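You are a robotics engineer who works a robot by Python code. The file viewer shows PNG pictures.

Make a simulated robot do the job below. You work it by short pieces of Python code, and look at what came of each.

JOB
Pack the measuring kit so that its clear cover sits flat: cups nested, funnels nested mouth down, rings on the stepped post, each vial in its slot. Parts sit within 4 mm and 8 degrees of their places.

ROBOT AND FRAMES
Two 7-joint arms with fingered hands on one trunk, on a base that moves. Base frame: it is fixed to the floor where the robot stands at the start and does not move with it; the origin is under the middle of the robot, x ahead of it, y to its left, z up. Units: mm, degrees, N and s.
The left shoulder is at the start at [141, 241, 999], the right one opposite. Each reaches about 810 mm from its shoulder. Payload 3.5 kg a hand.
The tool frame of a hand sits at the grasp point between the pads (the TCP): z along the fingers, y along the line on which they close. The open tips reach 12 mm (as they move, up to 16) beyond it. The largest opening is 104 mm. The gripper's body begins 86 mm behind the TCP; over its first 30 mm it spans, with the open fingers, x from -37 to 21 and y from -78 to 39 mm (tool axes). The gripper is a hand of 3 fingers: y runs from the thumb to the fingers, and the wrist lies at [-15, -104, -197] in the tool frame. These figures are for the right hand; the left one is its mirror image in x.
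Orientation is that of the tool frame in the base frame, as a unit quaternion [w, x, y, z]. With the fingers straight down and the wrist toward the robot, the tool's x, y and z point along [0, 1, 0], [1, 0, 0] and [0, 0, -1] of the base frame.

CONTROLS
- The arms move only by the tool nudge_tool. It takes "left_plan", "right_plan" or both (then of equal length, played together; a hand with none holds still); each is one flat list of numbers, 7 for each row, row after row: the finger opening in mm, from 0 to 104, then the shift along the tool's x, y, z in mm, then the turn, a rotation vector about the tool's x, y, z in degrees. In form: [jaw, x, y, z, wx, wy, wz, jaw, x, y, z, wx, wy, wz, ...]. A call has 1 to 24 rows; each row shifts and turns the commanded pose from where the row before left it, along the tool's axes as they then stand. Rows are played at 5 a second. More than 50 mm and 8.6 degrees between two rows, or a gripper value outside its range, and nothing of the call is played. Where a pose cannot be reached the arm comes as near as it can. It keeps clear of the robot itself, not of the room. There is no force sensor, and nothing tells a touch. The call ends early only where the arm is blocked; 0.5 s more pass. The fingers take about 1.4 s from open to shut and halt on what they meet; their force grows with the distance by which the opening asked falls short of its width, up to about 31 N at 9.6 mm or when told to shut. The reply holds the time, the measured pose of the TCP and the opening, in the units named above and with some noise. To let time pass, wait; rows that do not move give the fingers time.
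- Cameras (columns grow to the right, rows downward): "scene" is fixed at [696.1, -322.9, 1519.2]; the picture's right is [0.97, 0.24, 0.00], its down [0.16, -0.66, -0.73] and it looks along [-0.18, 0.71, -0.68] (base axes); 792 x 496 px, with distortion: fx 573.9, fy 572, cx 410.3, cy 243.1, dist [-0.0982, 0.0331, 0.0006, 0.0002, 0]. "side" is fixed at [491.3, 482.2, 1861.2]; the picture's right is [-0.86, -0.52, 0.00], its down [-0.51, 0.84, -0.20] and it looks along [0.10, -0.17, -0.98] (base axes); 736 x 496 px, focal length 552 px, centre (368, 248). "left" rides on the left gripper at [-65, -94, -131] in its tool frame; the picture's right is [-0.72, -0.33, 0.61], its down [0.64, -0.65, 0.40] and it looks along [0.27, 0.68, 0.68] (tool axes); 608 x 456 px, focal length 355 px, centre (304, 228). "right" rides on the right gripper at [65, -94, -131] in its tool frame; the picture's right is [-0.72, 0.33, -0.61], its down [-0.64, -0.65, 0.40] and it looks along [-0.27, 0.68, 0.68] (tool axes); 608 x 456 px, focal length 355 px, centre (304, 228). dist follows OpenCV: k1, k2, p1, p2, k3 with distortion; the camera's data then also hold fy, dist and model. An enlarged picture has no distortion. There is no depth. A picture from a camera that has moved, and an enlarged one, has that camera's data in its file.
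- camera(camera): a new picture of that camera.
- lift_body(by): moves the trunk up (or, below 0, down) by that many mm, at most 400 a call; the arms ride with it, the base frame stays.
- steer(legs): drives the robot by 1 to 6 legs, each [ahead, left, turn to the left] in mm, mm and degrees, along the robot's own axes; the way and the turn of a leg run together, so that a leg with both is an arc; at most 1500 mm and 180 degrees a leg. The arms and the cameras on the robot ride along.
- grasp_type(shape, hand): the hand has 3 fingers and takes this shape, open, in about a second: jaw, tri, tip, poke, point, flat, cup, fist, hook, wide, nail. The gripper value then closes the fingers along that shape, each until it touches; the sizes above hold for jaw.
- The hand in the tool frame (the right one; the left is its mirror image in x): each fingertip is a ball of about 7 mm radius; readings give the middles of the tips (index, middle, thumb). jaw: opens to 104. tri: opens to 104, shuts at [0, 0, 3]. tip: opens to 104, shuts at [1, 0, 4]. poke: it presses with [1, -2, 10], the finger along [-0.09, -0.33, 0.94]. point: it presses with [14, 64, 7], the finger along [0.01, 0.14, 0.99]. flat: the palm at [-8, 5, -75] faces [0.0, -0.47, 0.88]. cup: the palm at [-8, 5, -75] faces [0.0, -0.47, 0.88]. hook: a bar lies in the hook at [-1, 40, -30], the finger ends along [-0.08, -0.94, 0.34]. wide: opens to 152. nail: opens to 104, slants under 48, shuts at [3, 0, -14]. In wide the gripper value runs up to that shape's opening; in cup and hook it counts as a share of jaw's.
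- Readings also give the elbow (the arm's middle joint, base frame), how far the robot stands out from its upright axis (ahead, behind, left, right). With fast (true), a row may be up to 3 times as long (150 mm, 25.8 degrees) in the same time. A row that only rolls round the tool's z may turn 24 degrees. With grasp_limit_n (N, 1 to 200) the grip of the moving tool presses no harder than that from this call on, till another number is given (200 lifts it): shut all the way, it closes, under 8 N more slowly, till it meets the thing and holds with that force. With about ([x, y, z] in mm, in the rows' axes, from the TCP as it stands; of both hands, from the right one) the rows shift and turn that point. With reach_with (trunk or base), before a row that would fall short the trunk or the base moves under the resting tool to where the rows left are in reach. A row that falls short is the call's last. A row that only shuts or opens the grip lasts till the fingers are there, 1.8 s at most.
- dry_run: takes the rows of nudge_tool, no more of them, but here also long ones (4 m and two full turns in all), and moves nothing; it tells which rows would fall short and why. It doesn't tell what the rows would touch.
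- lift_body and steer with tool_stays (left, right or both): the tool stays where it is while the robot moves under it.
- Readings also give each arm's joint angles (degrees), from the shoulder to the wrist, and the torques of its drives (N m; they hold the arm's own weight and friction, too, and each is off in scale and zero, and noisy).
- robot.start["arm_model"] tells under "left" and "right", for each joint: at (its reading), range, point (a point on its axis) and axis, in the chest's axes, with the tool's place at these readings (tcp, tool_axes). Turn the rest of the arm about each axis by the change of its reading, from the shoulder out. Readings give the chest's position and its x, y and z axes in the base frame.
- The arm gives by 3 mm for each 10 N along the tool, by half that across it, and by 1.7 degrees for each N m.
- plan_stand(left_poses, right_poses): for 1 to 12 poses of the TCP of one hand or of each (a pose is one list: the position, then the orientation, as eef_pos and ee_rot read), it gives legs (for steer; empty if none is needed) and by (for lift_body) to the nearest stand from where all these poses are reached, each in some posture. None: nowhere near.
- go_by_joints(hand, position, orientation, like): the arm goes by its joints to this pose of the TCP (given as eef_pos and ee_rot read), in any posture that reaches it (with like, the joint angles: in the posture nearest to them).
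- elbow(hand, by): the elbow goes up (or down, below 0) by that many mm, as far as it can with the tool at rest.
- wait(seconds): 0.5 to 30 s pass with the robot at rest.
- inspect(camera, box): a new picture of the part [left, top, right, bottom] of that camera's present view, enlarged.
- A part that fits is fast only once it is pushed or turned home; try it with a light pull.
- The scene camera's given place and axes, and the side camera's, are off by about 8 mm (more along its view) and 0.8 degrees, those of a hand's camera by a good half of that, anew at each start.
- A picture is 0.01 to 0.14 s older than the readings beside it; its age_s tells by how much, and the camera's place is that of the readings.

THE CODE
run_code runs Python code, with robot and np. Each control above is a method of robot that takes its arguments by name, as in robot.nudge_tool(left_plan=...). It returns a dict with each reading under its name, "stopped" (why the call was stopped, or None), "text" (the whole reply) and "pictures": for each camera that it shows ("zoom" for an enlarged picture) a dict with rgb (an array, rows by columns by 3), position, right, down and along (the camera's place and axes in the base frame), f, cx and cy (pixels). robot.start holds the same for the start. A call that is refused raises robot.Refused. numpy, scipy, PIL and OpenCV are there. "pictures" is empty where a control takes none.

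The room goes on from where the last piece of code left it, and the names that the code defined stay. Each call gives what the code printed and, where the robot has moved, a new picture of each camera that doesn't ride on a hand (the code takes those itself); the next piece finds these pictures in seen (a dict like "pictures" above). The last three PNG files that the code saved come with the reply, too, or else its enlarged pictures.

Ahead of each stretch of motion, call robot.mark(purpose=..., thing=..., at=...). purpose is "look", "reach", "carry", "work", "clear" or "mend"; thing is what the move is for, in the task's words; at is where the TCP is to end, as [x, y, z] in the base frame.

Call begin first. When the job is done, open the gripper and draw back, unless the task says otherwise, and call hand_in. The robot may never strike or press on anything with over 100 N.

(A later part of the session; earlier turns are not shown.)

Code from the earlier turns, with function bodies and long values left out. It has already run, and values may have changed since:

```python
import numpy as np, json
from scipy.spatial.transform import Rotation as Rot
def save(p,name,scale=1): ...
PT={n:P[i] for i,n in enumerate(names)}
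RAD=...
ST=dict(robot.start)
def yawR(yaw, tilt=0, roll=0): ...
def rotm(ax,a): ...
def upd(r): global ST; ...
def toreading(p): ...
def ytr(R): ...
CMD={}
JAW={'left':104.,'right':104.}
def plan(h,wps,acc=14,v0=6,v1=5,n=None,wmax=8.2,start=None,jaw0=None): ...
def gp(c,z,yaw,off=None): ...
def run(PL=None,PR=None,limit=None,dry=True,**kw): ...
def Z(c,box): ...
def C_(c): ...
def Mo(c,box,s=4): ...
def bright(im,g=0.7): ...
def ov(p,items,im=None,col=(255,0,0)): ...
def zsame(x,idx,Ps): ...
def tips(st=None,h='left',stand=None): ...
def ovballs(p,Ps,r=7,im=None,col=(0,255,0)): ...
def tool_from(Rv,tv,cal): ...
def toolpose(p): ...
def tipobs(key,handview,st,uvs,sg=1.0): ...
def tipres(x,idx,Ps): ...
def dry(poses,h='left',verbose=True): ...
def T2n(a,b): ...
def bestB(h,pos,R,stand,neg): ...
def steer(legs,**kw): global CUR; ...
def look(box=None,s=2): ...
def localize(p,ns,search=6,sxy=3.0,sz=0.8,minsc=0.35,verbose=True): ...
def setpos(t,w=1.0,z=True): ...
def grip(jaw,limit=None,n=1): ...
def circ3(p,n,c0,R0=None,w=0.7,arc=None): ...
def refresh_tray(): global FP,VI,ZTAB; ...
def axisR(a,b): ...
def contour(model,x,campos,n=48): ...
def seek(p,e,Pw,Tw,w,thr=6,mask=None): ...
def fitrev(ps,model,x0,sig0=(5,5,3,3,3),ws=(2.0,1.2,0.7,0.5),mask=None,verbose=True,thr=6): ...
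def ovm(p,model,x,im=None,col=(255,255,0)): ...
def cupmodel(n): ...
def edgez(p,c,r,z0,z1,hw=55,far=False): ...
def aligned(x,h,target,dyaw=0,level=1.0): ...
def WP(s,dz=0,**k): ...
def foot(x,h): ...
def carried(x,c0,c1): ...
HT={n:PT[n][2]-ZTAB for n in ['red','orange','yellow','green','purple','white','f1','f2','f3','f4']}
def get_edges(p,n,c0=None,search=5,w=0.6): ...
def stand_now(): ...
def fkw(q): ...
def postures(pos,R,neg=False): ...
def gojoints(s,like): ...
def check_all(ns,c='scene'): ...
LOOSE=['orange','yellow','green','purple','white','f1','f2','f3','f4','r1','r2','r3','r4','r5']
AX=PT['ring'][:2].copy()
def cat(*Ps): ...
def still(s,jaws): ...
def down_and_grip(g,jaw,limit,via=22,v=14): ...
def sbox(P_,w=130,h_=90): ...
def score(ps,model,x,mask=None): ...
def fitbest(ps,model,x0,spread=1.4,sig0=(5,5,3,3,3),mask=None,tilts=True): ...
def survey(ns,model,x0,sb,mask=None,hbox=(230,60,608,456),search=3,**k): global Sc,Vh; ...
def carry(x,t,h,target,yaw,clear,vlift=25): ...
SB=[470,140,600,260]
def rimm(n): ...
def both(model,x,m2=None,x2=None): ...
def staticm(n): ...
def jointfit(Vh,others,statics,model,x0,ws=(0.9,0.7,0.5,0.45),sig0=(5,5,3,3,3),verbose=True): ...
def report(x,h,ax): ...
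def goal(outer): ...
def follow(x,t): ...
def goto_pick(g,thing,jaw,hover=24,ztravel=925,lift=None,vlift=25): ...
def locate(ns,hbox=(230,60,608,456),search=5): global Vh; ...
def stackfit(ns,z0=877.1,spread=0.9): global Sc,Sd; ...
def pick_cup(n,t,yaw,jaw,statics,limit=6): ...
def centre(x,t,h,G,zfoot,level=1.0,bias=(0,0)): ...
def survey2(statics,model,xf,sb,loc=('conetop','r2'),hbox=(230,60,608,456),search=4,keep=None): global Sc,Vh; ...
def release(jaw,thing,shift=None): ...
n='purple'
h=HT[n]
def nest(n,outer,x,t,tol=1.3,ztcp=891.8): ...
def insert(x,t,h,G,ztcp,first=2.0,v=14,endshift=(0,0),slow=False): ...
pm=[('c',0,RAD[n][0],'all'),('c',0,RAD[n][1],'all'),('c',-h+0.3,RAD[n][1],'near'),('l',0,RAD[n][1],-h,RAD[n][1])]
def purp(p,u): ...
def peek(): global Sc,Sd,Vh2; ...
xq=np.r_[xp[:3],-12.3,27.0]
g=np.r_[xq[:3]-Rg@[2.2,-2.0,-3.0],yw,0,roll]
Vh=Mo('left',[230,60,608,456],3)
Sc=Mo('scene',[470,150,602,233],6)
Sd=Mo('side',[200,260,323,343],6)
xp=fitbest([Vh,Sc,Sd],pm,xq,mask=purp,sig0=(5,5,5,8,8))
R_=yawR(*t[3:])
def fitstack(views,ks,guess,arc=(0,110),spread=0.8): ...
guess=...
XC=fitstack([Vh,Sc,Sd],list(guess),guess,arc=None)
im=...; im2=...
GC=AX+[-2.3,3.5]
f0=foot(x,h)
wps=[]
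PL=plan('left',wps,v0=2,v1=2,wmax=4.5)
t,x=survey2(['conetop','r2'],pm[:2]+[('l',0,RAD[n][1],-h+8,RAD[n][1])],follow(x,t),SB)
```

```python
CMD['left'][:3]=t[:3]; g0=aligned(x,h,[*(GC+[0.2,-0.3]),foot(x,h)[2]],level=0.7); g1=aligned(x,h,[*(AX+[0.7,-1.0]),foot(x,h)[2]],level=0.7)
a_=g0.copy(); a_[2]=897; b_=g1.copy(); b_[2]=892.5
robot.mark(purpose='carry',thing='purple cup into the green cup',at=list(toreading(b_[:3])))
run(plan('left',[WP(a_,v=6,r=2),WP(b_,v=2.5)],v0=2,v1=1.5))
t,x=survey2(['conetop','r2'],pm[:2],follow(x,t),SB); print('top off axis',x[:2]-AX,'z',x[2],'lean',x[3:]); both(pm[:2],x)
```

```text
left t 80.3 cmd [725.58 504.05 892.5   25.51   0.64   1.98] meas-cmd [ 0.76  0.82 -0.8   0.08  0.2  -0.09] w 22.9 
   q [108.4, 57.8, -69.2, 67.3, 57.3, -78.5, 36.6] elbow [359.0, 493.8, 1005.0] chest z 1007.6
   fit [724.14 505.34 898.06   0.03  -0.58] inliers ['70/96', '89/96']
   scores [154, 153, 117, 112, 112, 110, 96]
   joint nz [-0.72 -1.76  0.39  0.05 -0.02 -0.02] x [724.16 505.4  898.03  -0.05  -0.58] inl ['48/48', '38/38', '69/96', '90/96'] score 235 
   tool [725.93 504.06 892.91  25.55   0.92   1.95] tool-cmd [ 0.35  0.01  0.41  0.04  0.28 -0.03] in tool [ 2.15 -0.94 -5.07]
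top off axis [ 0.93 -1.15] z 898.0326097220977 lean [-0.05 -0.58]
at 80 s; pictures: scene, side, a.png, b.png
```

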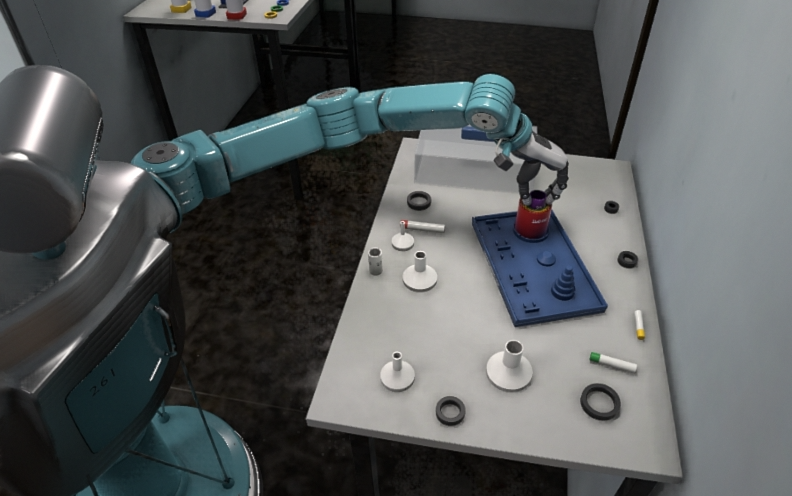

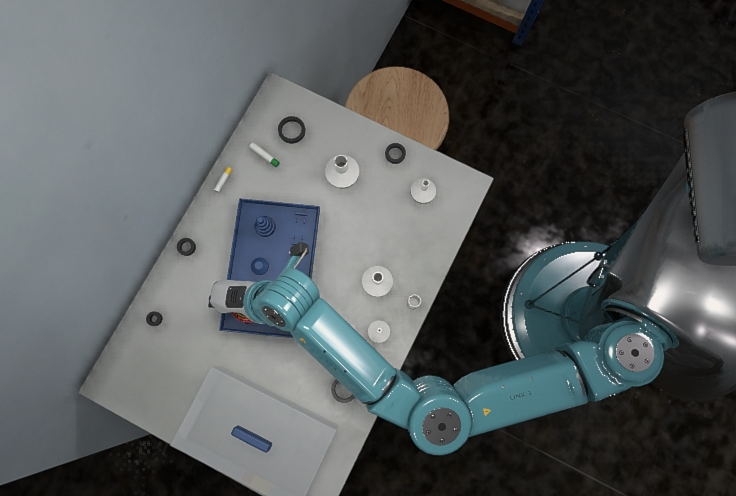

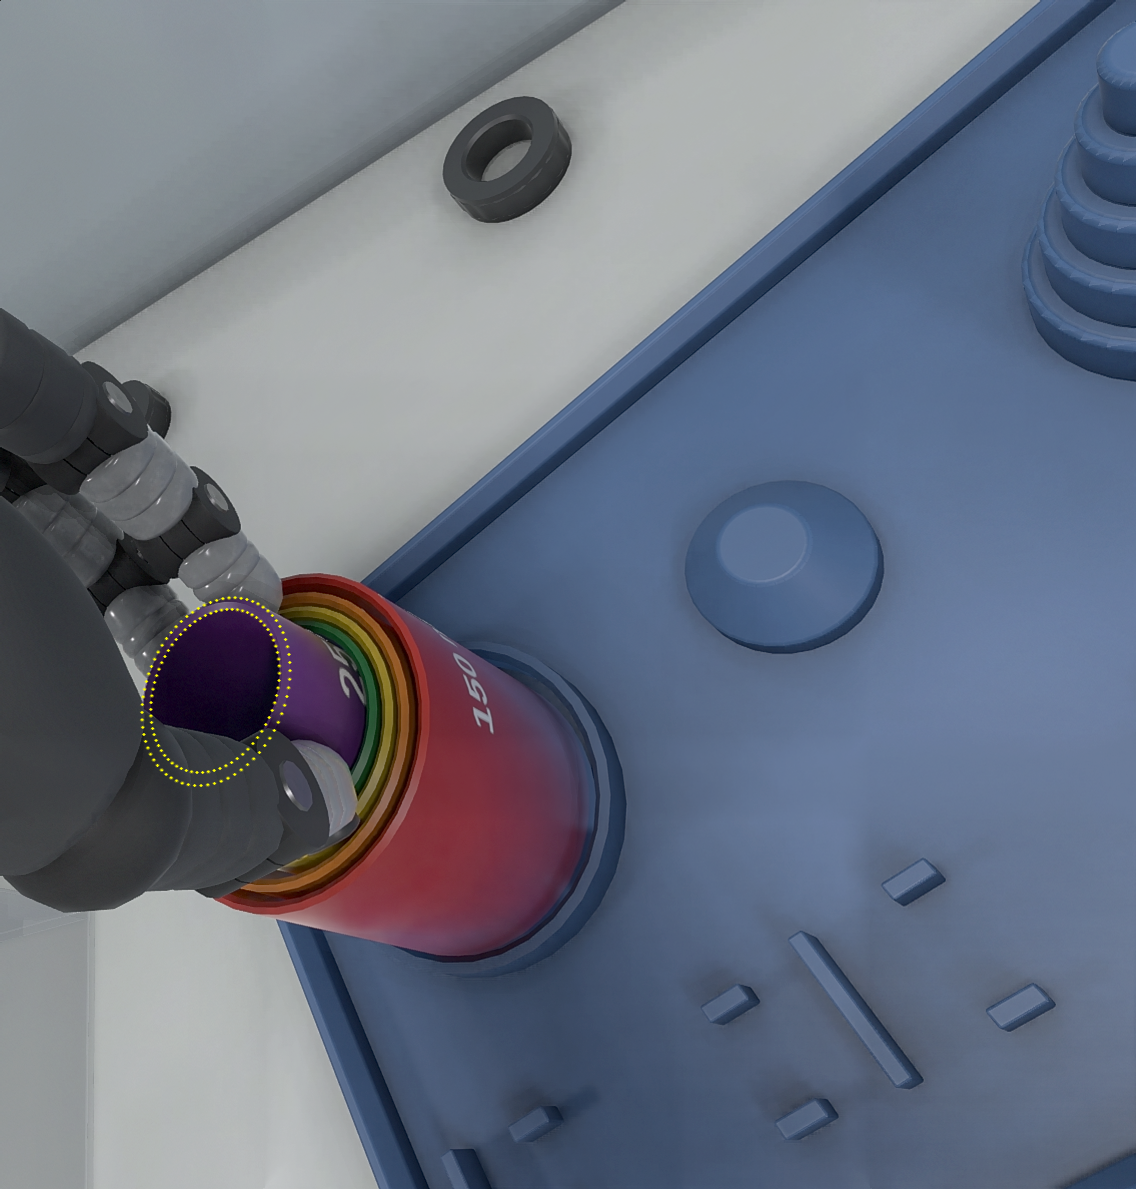

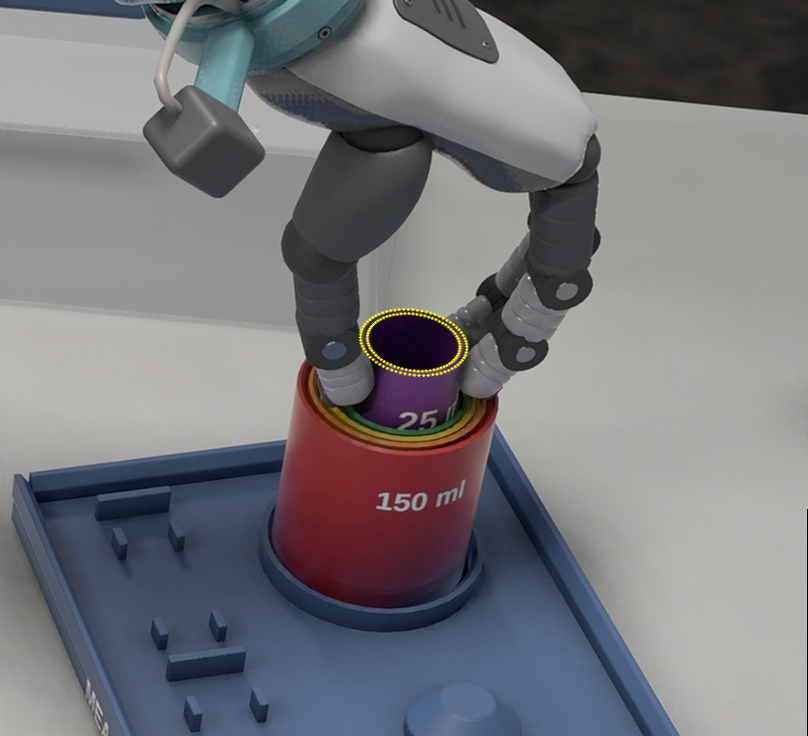

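```python
release(42,'purple cup')
n='white'; GO=np.array([2.3,-2.0,0]); g=np.r_[gp(PT[n],PT[n][2]-2.5,-60),-60,0,0]
goto_pick(g,'white cup',42)
LOOSE.remove('purple'); check_all(LOOSE)
t=locate(['white']); save(ov(Vh,[(PT[k],RAD[k][1]) for k in LOOSE]),'a.png',0.8)
for k,d in dict(red=(-0.8,1.1),orange=(-1.3,1.8),yellow=(-1.2,1.3),green=(-0.2,0.2),purple=(0.6,-0.8)).items(): PT[k+'_in']=np.r_[AX+d,877.2]
stackfit(['red','orange','yellow','green','purple'])
```

```text
left t 81.9 cmd [725.58 504.05 892.5   25.51   0.64   1.98] meas-cmd [ 0.66  0.82 -0.7   0.08  0.2  -0.09] w 40.4 
   q [108.4, 57.8, -69.2, 67.3, 57.3, -78.5, 36.5] elbow [359.0, 493.8, 1005.0] chest z 1007.6
left t 85.6 cmd [465.96 339.88 868.89 -60.     0.     0.  ] meas-cmd [ 0.62  0.86 -1.29  0.    0.22 -0.06] w 40.8 
   q [93.2, 94.7, -60.9, 124.1, 114.4, -66.0, -26.7] elbow [186.0, 573.4, 1014.3] chest z 1007.6
white:0.2(0.21) f1:0.2(0.87) f2:0.2(0.94) f3:0.2(0.91) f4:0.0(0.94) r1:0.0(0.75) r2:0.2(0.69) r3:0.2(0.85) r4:0.3(0.72) r5:0.0(0.85)
   white [-0.7  1.8] 0.35
   nz [ 0.59 -1.8   0.14 -0.    0.   -0.  ] cost 2.5 tool [466.98 338.88 869.06 -60.     0.33  -0.03] tool-cmd [ 1.02 -1.01  0.18  0.    0.33 -0.03]
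   fit [722.3  507.76 877.16  -0.02   0.03] inliers ['95/96', '95/96']
   scores [185, 185, 185, 185, 185, 185, 133]
red off axis [-0.93  1.21] rim z 877.16 [-0.02  0.03]
   fit [722.43 507.57 877.18   0.01  -0.11] inliers ['96/96', '96/96']
   scores [182, 181, 181, 181, 154, 130, 123]
orange off axis [-0.79  1.02] rim z 877.18 [ 0.01 -0.11]
   fit [723.12 506.93 877.17  -0.07  -0.04] inliers ['96/96', '96/96']
   scores [182, 182, 182, 128, 125, 123, 115]
yellow off axis [-0.11  0.39] rim z 877.17 [-0.07 -0.04]
   fit [723.79 506.29 877.18  -0.12   0.06] inliers ['96/96', '96/96']
   scores [185, 185, 185, 185, 156, 128, 121]
green off axis [ 0.56 -0.25] rim z 877.18 [-0.12  0.06]
   fit [723.56 506.21 877.15  -0.08  -0.13] inliers ['96/96', '96/96']
   scores [185, 185, 185, 185, 148, 143, 115]
purple off axis [ 0.33 -0.34] rim z 877.15 [-0.08 -0.13]
at 86 s; pictures: scene, side, a.png, c.png
```

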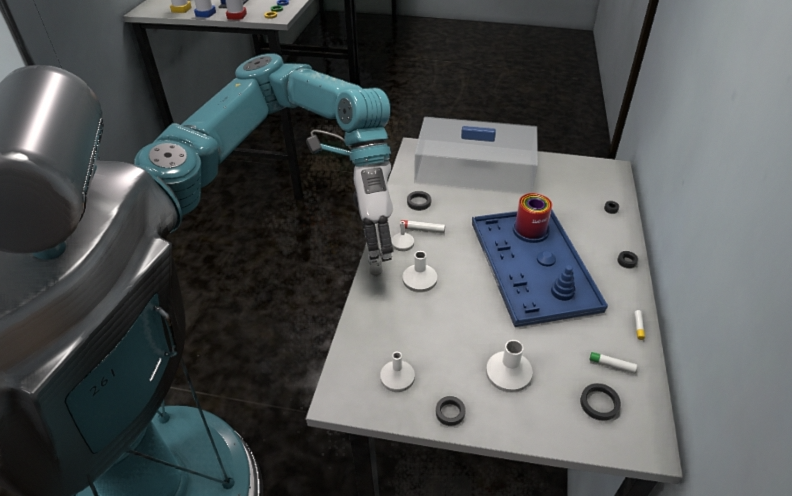

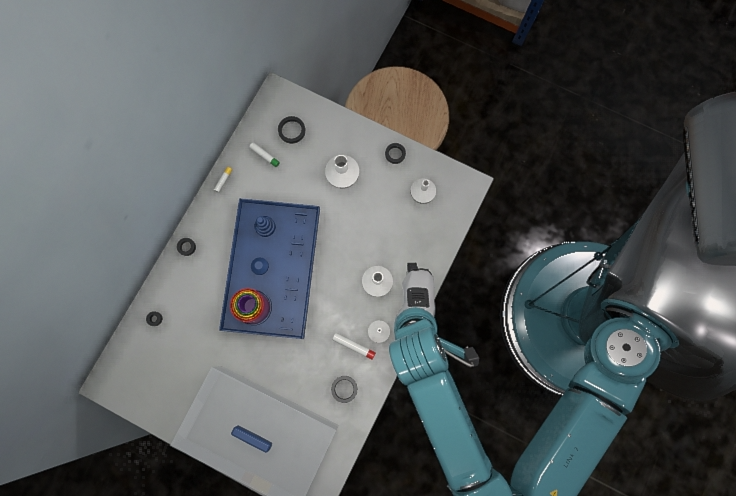

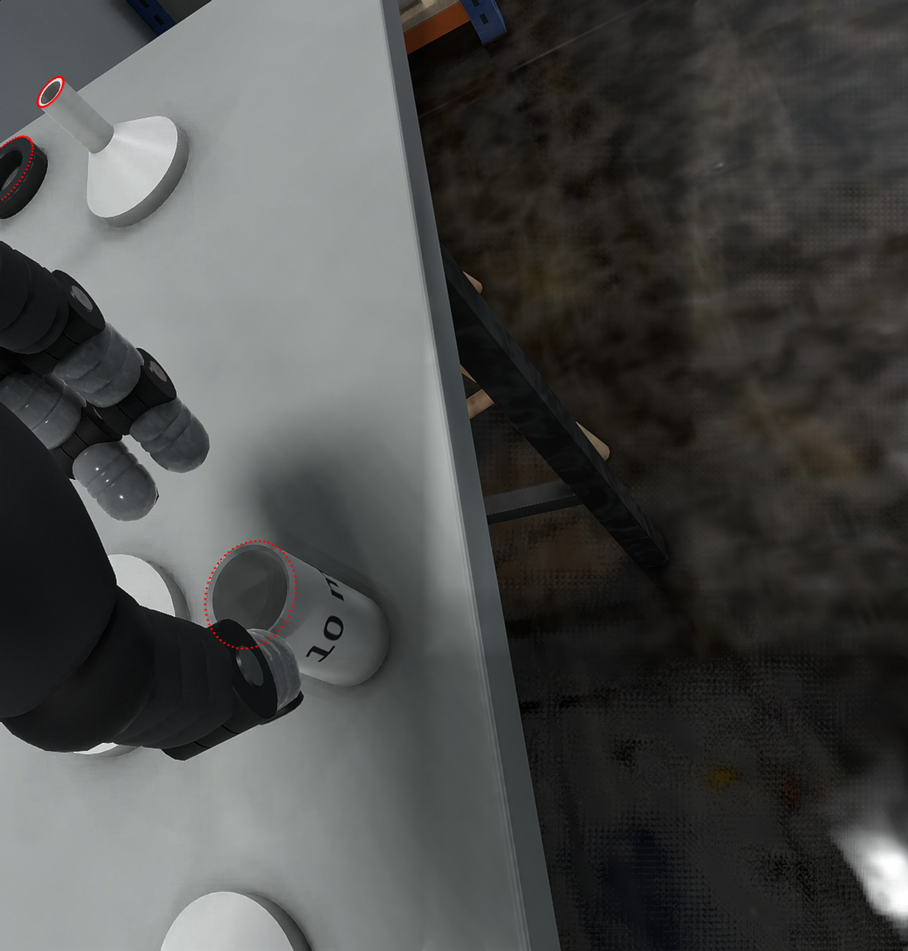

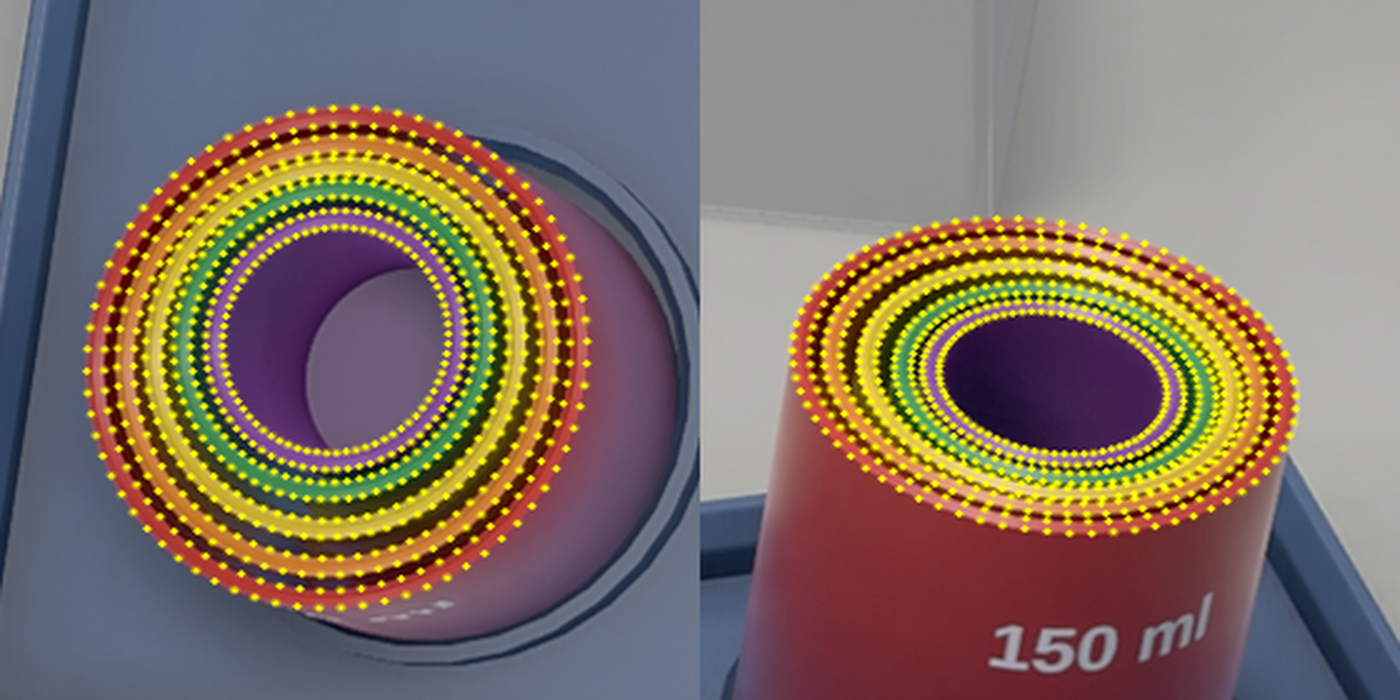

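```python
def pick_cup(n,t,yaw,jaw,statics,limit=6,depth=1.9):
    CMD['left'][:3]=t[:3]; g=np.r_[gp(PT[n],PT[n][2]-depth,yaw),yaw,0,0]
    down_and_grip(g,jaw,limit,via=13,v=10); print(ST['left_fingertips'])
    t,x=survey2(statics,cupmodel(n),lambda t_: np.r_[PT[n],0,0],sbox(PT[n]-[0,0,20],120,80),loc=statics); print('moved by',x[:3]-PT[n],'lean',x[3:]); return t,x
t,x=pick_cup(n,t,-60,42,['f2'],limit=8,depth=2.8)
assert ST['left_gripper_width']>8 and np.abs(x[3:]).max()<5
robot.mark(purpose='carry',thing='white cup into the purple cup',at=list(toreading([*AX,892])))
BIAS=np.array([0.5,-1.5,0.3])
h=HT[n]; G=PT['purple_in'][:2].copy(); xf=carry(x,t,h,np.r_[G,882.5]+BIAS,10,897)
STAT=['conetop','r2','red_in','orange_in','yellow_in','green_in','purple_in']
t,x=survey2(STAT,cupmodel(n),xf,SB); report(x,h,G); both(cupmodel(n),x,rimm('purple'),PT['purple_in'])
```

```text
left t 88.2 cmd [465.96 339.88 844.59 -60.     0.     0.  ] meas-cmd [-0.08  2.16 -0.99  0.    0.22 -0.06] w 15.9 
   q [90.4, 95.7, -63.6, 124.9, 112.8, -61.4, -28.8] elbow [184.3, 575.1, 1012.6] chest z 1007.6
[[-6.6, 14.9, 4.0], [10.7, 14.8, 3.5], [-0.7, -16.9, 3.0]]
   fit [466.78 340.93 847.39  -0.41  -1.52] inliers ['77/139', '71/139']
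   scores [134, 130, 128, 127, 124, 124, 114]
   joint nz [ 0.32 -0.68  0.87 -0.04  0.02 -0.01] x [466.79 341.06 847.19  -0.31  -1.69] inl ['50/96', '86/139', '75/139'] score 186 
   tool [467.32 339.21 844.   -60.05   0.44  -0.01] tool-cmd [ 1.37 -0.68 -0.59 -0.05  0.44 -0.01] in tool [ 0.46 -1.85 -3.2 ]
moved by [-0.16 -1.71 -0.2 ] lean [-0.31 -1.69]
left t 91.5 cmd [726.07 504.53 925.23  10.02   1.31  -1.12] meas-cmd [-0.32  1.84  0.87  0.01 -0.11  0.03] w 15.2 
   q [106.6, 57.8, -57.5, 62.1, 64.7, -78.1, 14.4] elbow [358.9, 496.3, 1010.5] chest z 1010.2
   fit [723.74 504.93 929.32  -1.05   0.71] inliers ['76/139', '102/139']
   scores [160, 158, 155, 132, 120, 119, 102]
   joint nz [-0.63 -0.19 -0.21  0.05 -0.09  0.08] x [723.7  506.64 928.8   -1.26   2.92] inl ['48/48', '37/38', '79/96', '84/96', '79/96', '79/96', '80/96', '101/139', '128/139'] score 679 
   tool [724.24 504.64 925.68  10.1    1.2   -1.17] tool-cmd [-1.82  0.11  0.46  0.09 -0.11 -0.06] in tool [ 2.   -0.12 -3.16]
foot z 883.31 foot off [ 1.14 -1.89] top off [0.14 0.44] lean [-1.26  2.92]
at 91 s; pictures: scene, side, a.png, b.png
```

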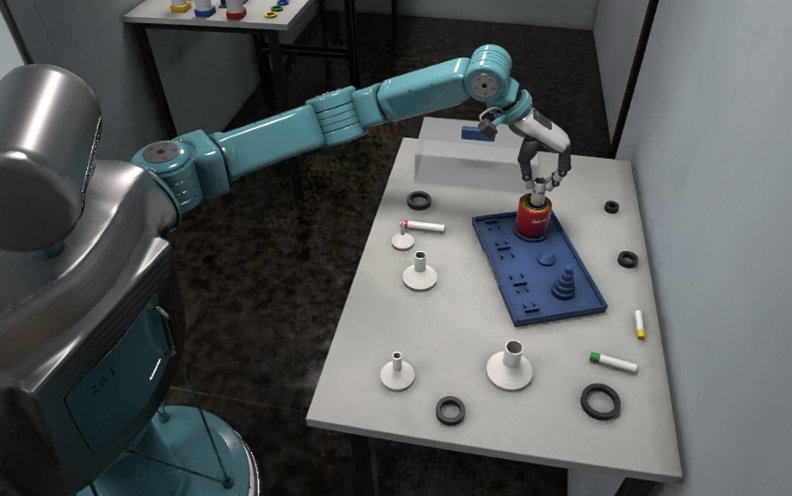

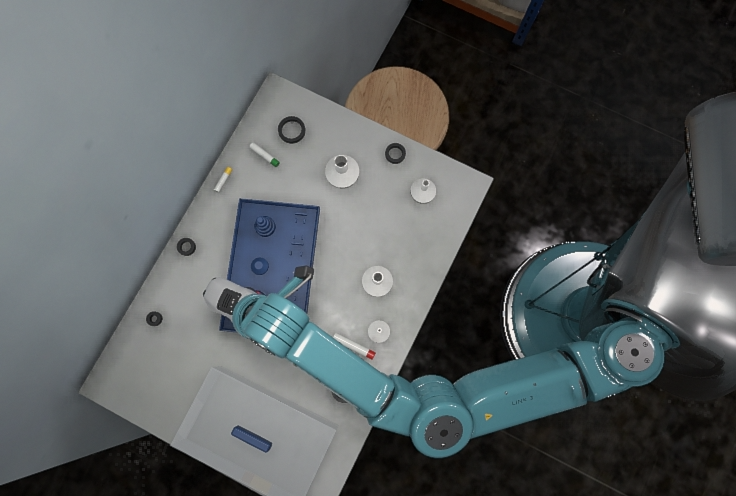

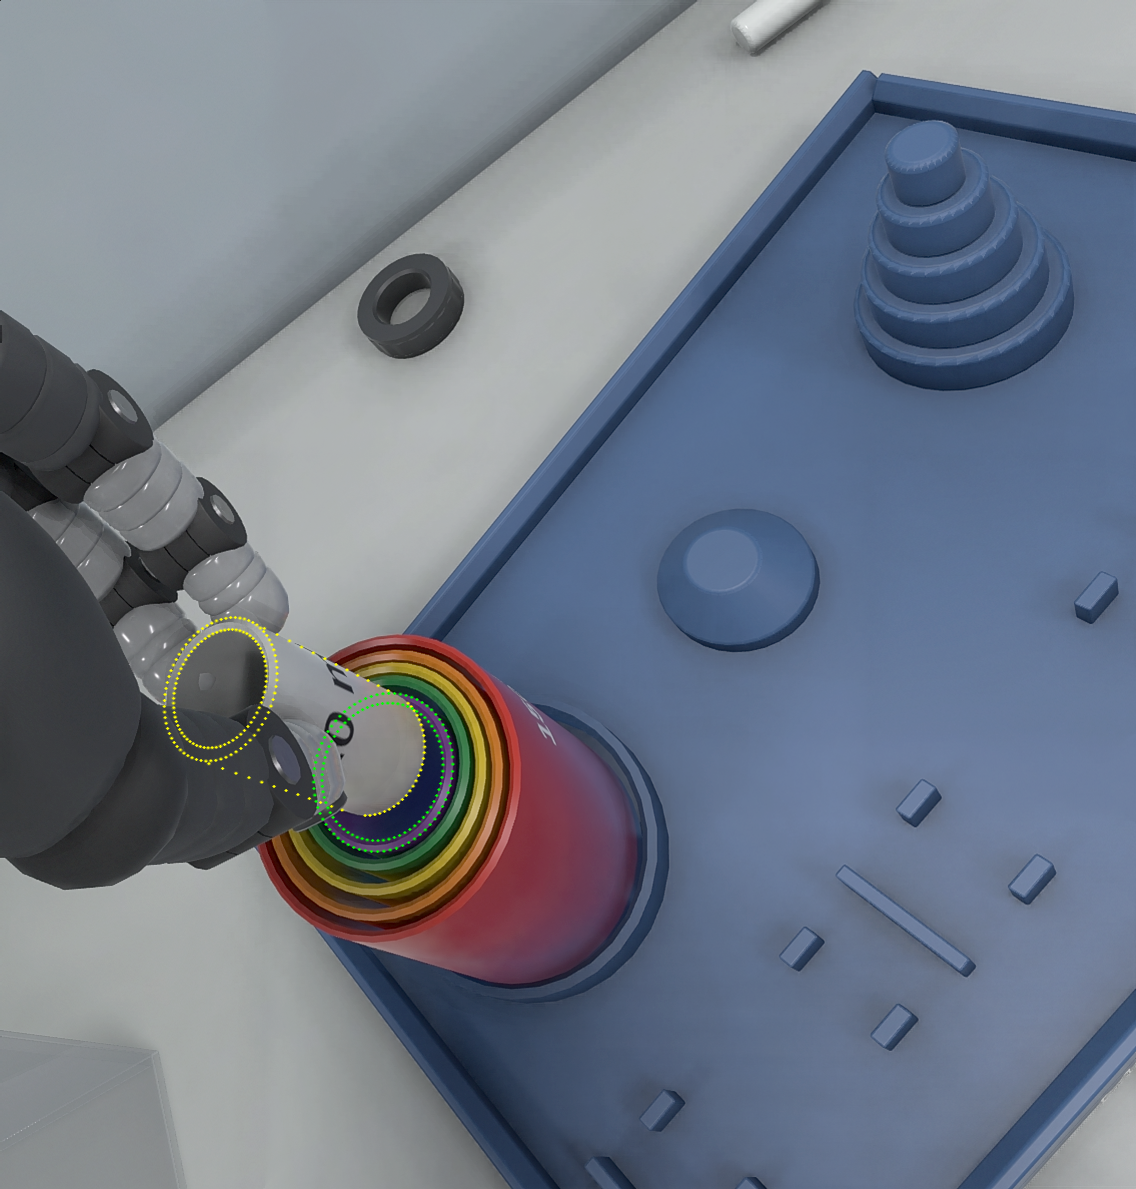

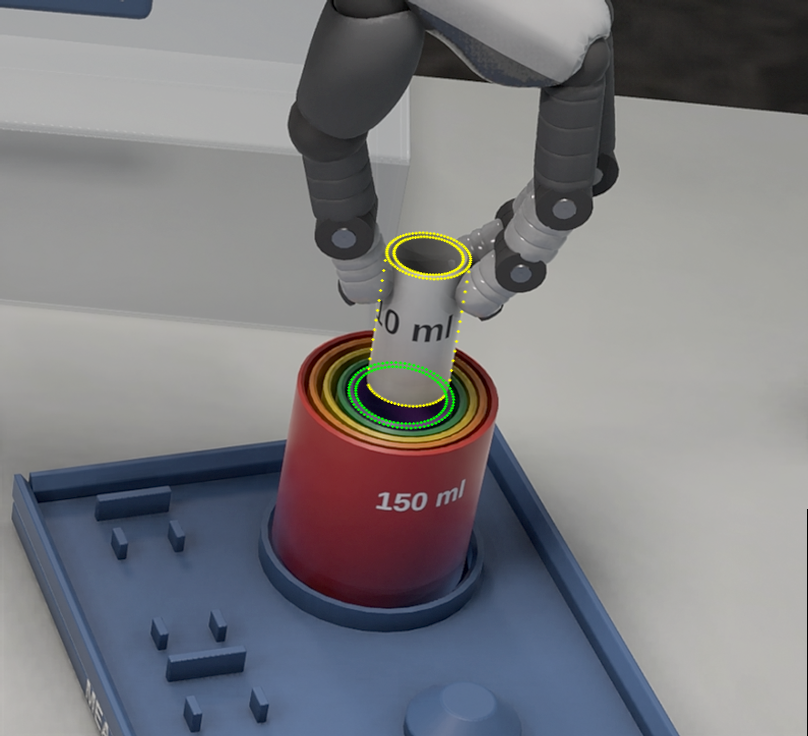

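```python
centre(x,t,h,G,879.3,level=0.8,bias=(-0.4,0.6)); t,x=survey2(STAT,cupmodel(n),follow(x,t),SB); report(x,h,G); both(cupmodel(n),x,rimm('purple'),PT['purple_in'])
```

```text
left t 92.2 cmd [723.45 505.4  921.65   9.95   0.72   1.36] meas-cmd [ 2.1   1.47 -1.85  0.05  0.29 -0.07] w 14.8 
   q [106.3, 57.8, -58.3, 63.1, 63.1, -78.2, 14.6] elbow [357.3, 499.8, 1006.4] chest z 1010.2
   fit [723.38 507.99 924.68  -0.97   0.87] inliers ['97/139', '130/139']
   scores [216, 193, 177, 173, 167, 165, 165]
   joint nz [-1.65 -0.76  0.94 -0.07 -0.08  0.22] x [723.4  508.01 924.69  -0.94   0.89] inl ['47/48', '38/38', '78/96', '81/96', '81/96', '77/96', '82/96', '100/139', '127/139'] score 678 
   tool [723.79 506.   921.6   10.06   1.19   1.09] tool-cmd [ 0.35  0.6  -0.05  0.1   0.46 -0.27] in tool [ 2.1   0.02 -3.05]
foot z 879.14 foot off [0.59 1.1 ] top off [-0.16  1.8 ] lean [-0.94  0.89]
at 92 s; pictures: scene, side, a.png, b.png
```

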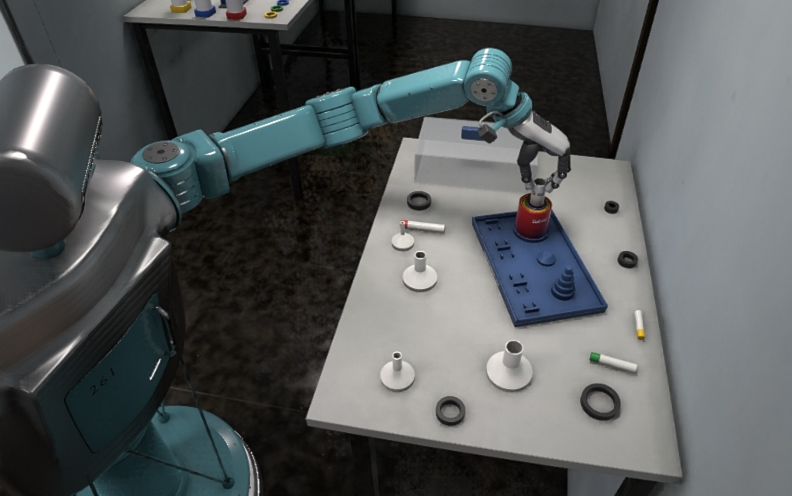

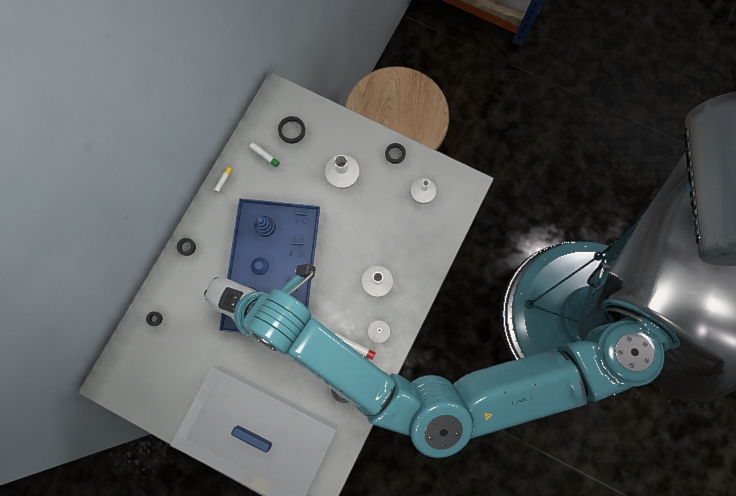

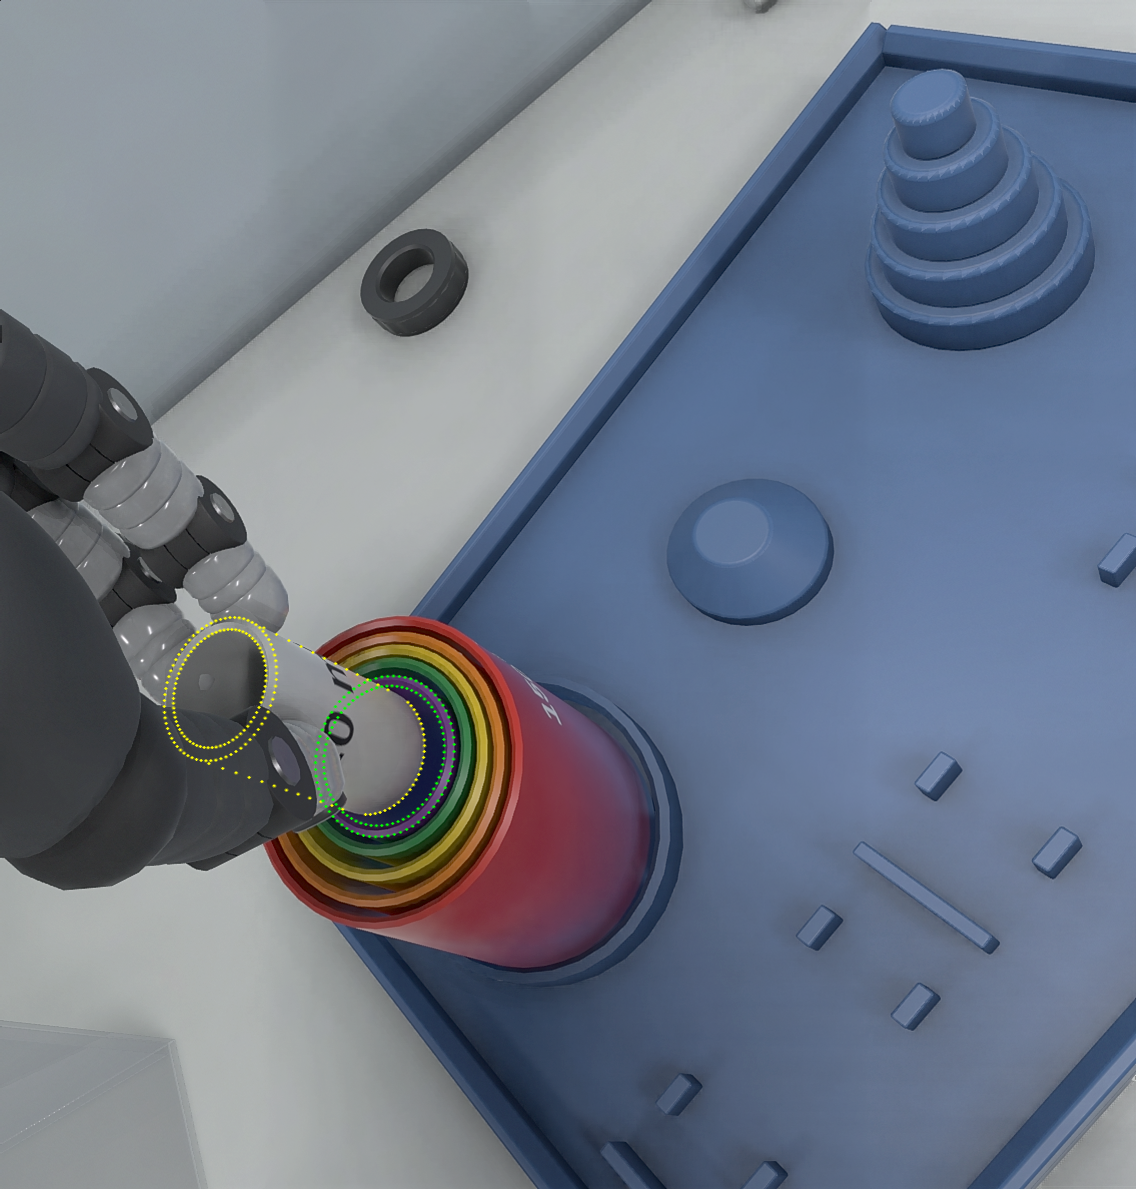

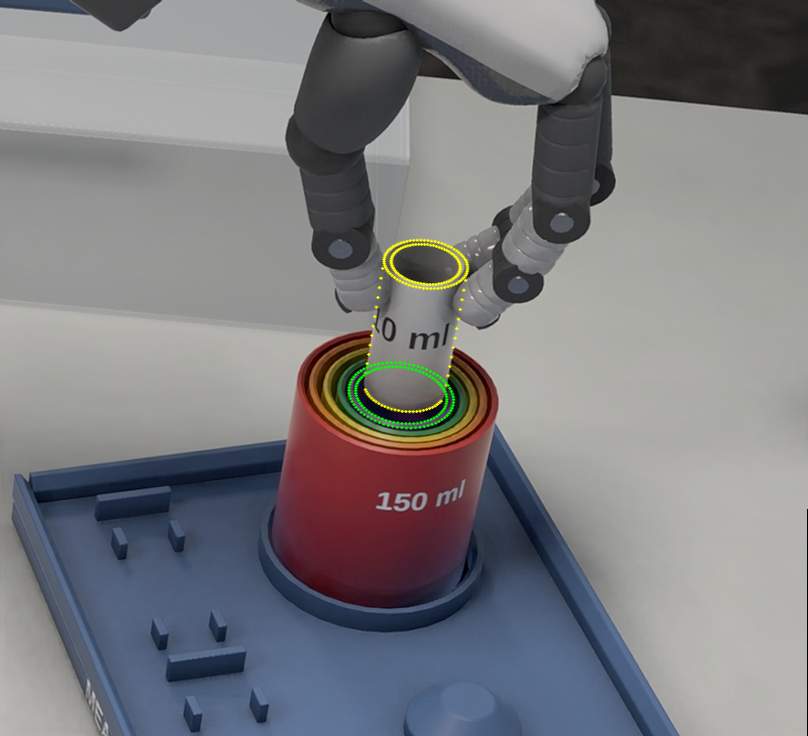

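```python
def enter(x,t,h,G,zfoot,gain=0.7):
    CMD['left'][:3]=t[:3]; f=foot(x,h); c=CMD['left']; a_=c.copy(); a_[:2]+=gain*(G-f[:2]); a_[2]-=0.7; b_=a_.copy(); b_[2]=c[2]+zfoot-f[2]; m_=(a_+b_)/2
    return run((np.array([c,a_,m_,b_]),[JAW['left']]*3))
def inner(n,h): return cupmodel(n)[:2]+[('l',0,RAD[n][1],-h+8,RAD[n][1])]
d0=x[2]-t[2]
enter(x,t,h,G,874.0); t,x=survey2(STAT[:5],inner(n,h),follow(x,t),SB); report(x,h,G); print('slip',x[2]-t[2]-d0)
if abs(x[2]-t[2]-d0)<0.7 and foot(x,h)[2]<875.5 and np.abs(x[3:]).max()<2.5:
    CMD['left'][:3]=t[:3]; e=CMD['left'].copy(); e[:2]+=AX+[0.3,0.2]-(x[:2]+foot(x,h)[:2])/2; e[2]=892.3
    run(plan('left',[WP(e,v=9)],v0=3,v1=2.5))
    t,x=survey2(STAT[:4],cupmodel(n)[:2],follow(x,t),SB); print('top off axis',x[:2]-AX,'z',x[2],'lean',x[3:])
both(cupmodel(n)[:2],x)
```

```text
left t 93.1 cmd [723.38 505.23 916.46   9.95   0.72   1.36] meas-cmd [ 0.96  1.84 -0.66 -0.03  0.29 -0.07] w 14.8 
   q [105.4, 58.3, -58.2, 64.0, 63.2, -77.7, 15.1] elbow [356.0, 501.3, 1006.2] chest z 1010.2
   fit [722.4  507.6  919.44  -0.75   0.94] inliers ['81/120', '111/120']
   scores [180, 165, 162, 161, 139, 138, 134]
   joint nz [-1.   -0.87  1.66  0.05 -0.07  0.08] x [722.42 507.59 919.46  -0.72   0.91] inl ['47/48', '38/38', '82/96', '78/96', '78/96', '82/120', '112/120'] score 493 
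   tool [722.85 505.63 916.3    9.99   1.13   1.25] tool-cmd [-0.54  0.4  -0.16  0.04  0.41 -0.11] in tool [ 2.08 -0.02 -3.11]
foot z 873.91 foot off [-0.57  0.66] top off [-1.14  1.39] lean [-0.72  0.91]
slip 0.06890597716562752
left t 94.4 cmd [723.67 505.15 892.3    9.95   0.72   1.36] meas-cmd [ 0.08  2.13 -1.1   0.05  0.29 -0.07] w 14.8 
   q [103.1, 59.8, -60.4, 65.9, 64.3, -74.2, 16.9] elbow [352.1, 500.2, 997.8] chest z 1010.1
   fit [722.67 507.52 894.9   -0.65   0.88] inliers ['68/96', '94/96']
   scores [154, 145, 131, 129, 117, 111, 103]
   joint nz [-0.53 -0.87  0.27  0.04 -0.02  0.08] x [722.68 507.54 894.9   -0.69   0.87] inl ['47/48', '38/38', '81/96', '77/96', '70/96', '96/96'] score 383 
   tool [723.05 505.52 891.82   9.96   1.13   1.26] tool-cmd [-0.62  0.38 -0.48  0.01  0.41 -0.1 ] in tool [ 2.11  0.05 -3.03]
top off axis [-0.54  0.99] z 894.9002703185865 lean [-0.69  0.87]
at 94 s; pictures: scene, side, a.png, b.png
```

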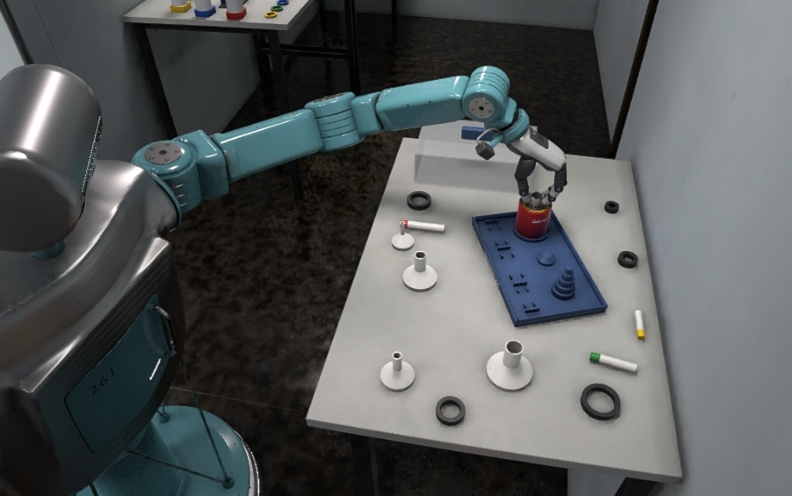

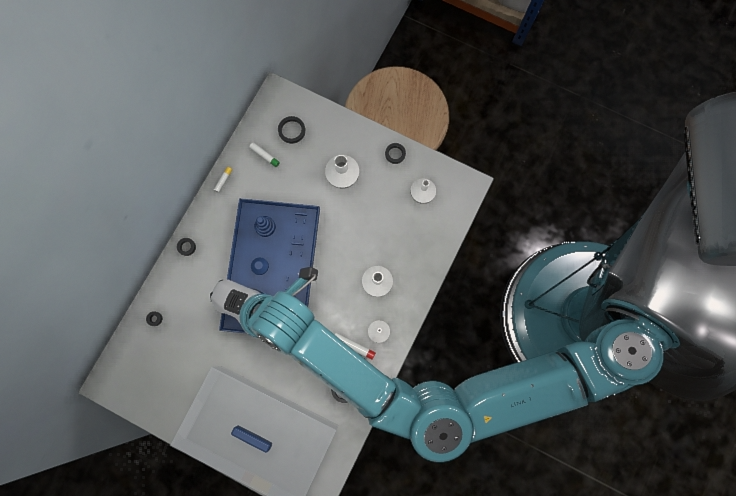

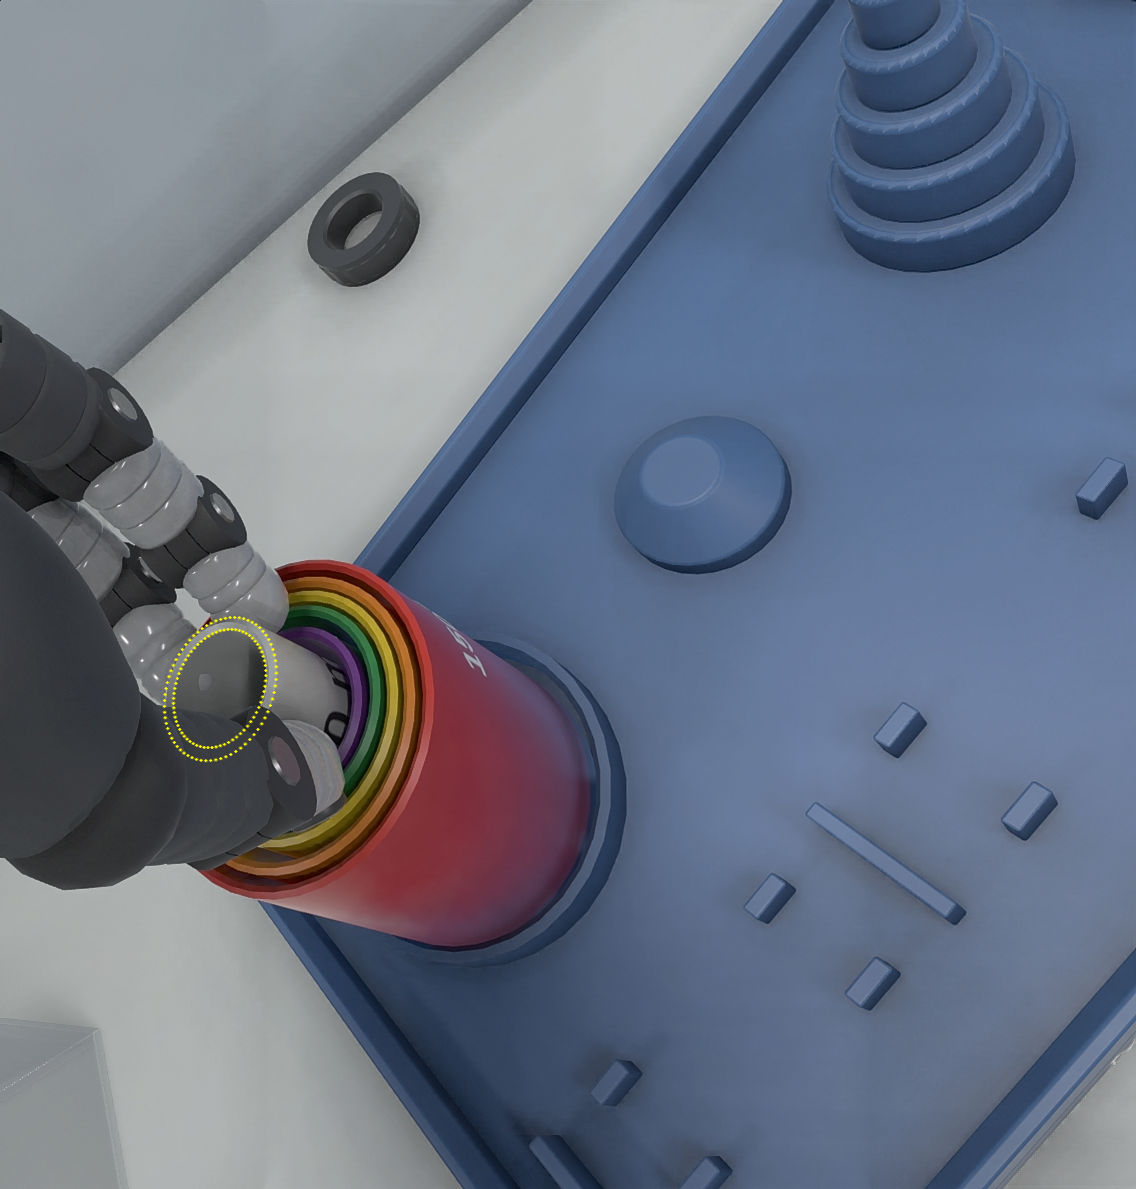

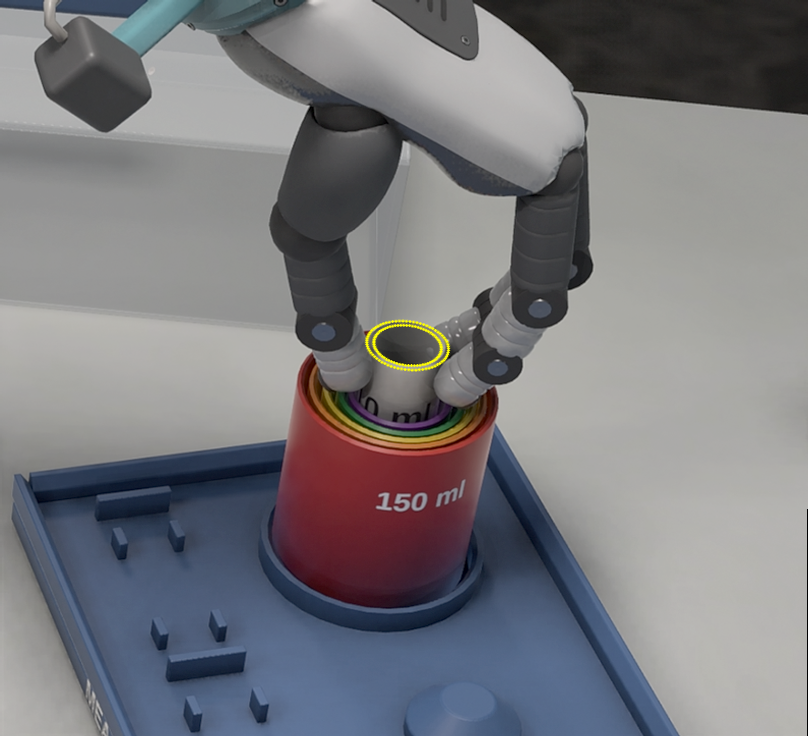

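```python
release(34,'white cup')
n='f1'; GO=np.array([0,0,0.]); g=np.r_[gp(PT[n],PT[n][2]-8,-35),-35,0,0]
goto_pick(g,'smallest funnel',34,hover=45,ztravel=920)
r=upd(robot.grasp_type(shape='tri',hand='left')); JAW['left']=104.; print(ST['left_shape'],ST['left_fingertips'],ST['left_gripper_width'],ST['clock'])
LOOSE.remove('white'); check_all(LOOSE)
t=locate(['f1','f3']); save(ov(Vh,[(PT[k],RAD[k][1]) for k in LOOSE]),'a.png',0.8)
stackfit(['red','orange','yellow','green','purple','white'],880.9)
```

```text
left t 95.6 cmd [723.67 505.15 892.3    9.95   0.72   1.36] meas-cmd [ 0.08  2.33 -1.1   0.05  0.29 -0.07] w 35.4 
   q [103.2, 59.9, -60.5, 65.9, 64.4, -74.2, 16.8] elbow [349.4, 504.1, 994.2] chest z 1010.1
left t 97.9 cmd [495.24 422.91 890.4  -35.     0.     0.  ] meas-cmd [0.82 0.57 0.1  0.05 0.26 0.25] w 35.5 
   q [94.7, 100.8, -59.5, 117.0, 107.6, -66.1, -12.8] elbow [156.1, 574.7, 1024.5] chest z 1005.8
tri [[-8.0, 54.9, 3.9], [8.8, 58.0, 3.5], [-0.1, -58.7, 2.1]] 98.4 98.8
f1:0.2(0.66) f2:0.2(0.94) f3:0.0(0.94) f4:0.0(0.94) r1:0.2(0.75) r2:0.2(0.70) r3:0.2(0.85) r4:2.9(0.04) r5:0.0(0.85)
   f1 [1.  2.2] 0.56   f3 [0.7 2.7] 0.93
   nz [-1.68 -2.13  0.85 -0.02  0.01  0.01] cost 2.0 tool [495.01 422.14 891.5  -34.95   0.42   0.06] tool-cmd [-0.23 -0.76  1.1   0.05  0.42  0.06]
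   fit [722.3  507.76 877.16  -0.02   0.03] inliers ['96/96', '95/96']
   scores [185, 185, 185, 185, 185, 185, 185]
red off axis [-0.93  1.21] rim z 877.16 [-0.02  0.03]
   fit [722.43 507.57 877.18   0.02  -0.12] inliers ['96/96', '96/96']
   scores [181, 181, 181, 181, 181, 181, 181]
orange off axis [-0.8   1.03] rim z 877.18 [ 0.02 -0.12]
   fit [723.12 506.93 877.17  -0.07  -0.02] inliers ['96/96', '96/96']
   scores [182, 182, 182, 182, 181, 181, 181]
yellow off axis [-0.11  0.38] rim z 877.17 [-0.07 -0.02]
   fit [723.74 506.44 877.17  -0.08  -0.02] inliers ['96/96', '96/96']
   scores [185, 185, 185, 185, 162, 151, 124]
green off axis [ 0.51 -0.11] rim z 877.17 [-0.08 -0.02]
   fit [723.24 506.73 877.15   0.02  -0.11] inliers ['96/96', '96/96']
   scores [184, 184, 184, 183, 155, 125, 114]
purple off axis [0.01 0.18] rim z 877.15 [ 0.02 -0.11]
   fit [722.52 506.97 877.14  -0.06  -0.13] inliers ['96/96', '96/96']
   scores [188, 188, 187, 187, 160, 158, 124]
white off axis [-0.7   0.42] rim z 877.14 [-0.06 -0.13]
at 99 s; pictures: scene, side, a.png, c.png
```

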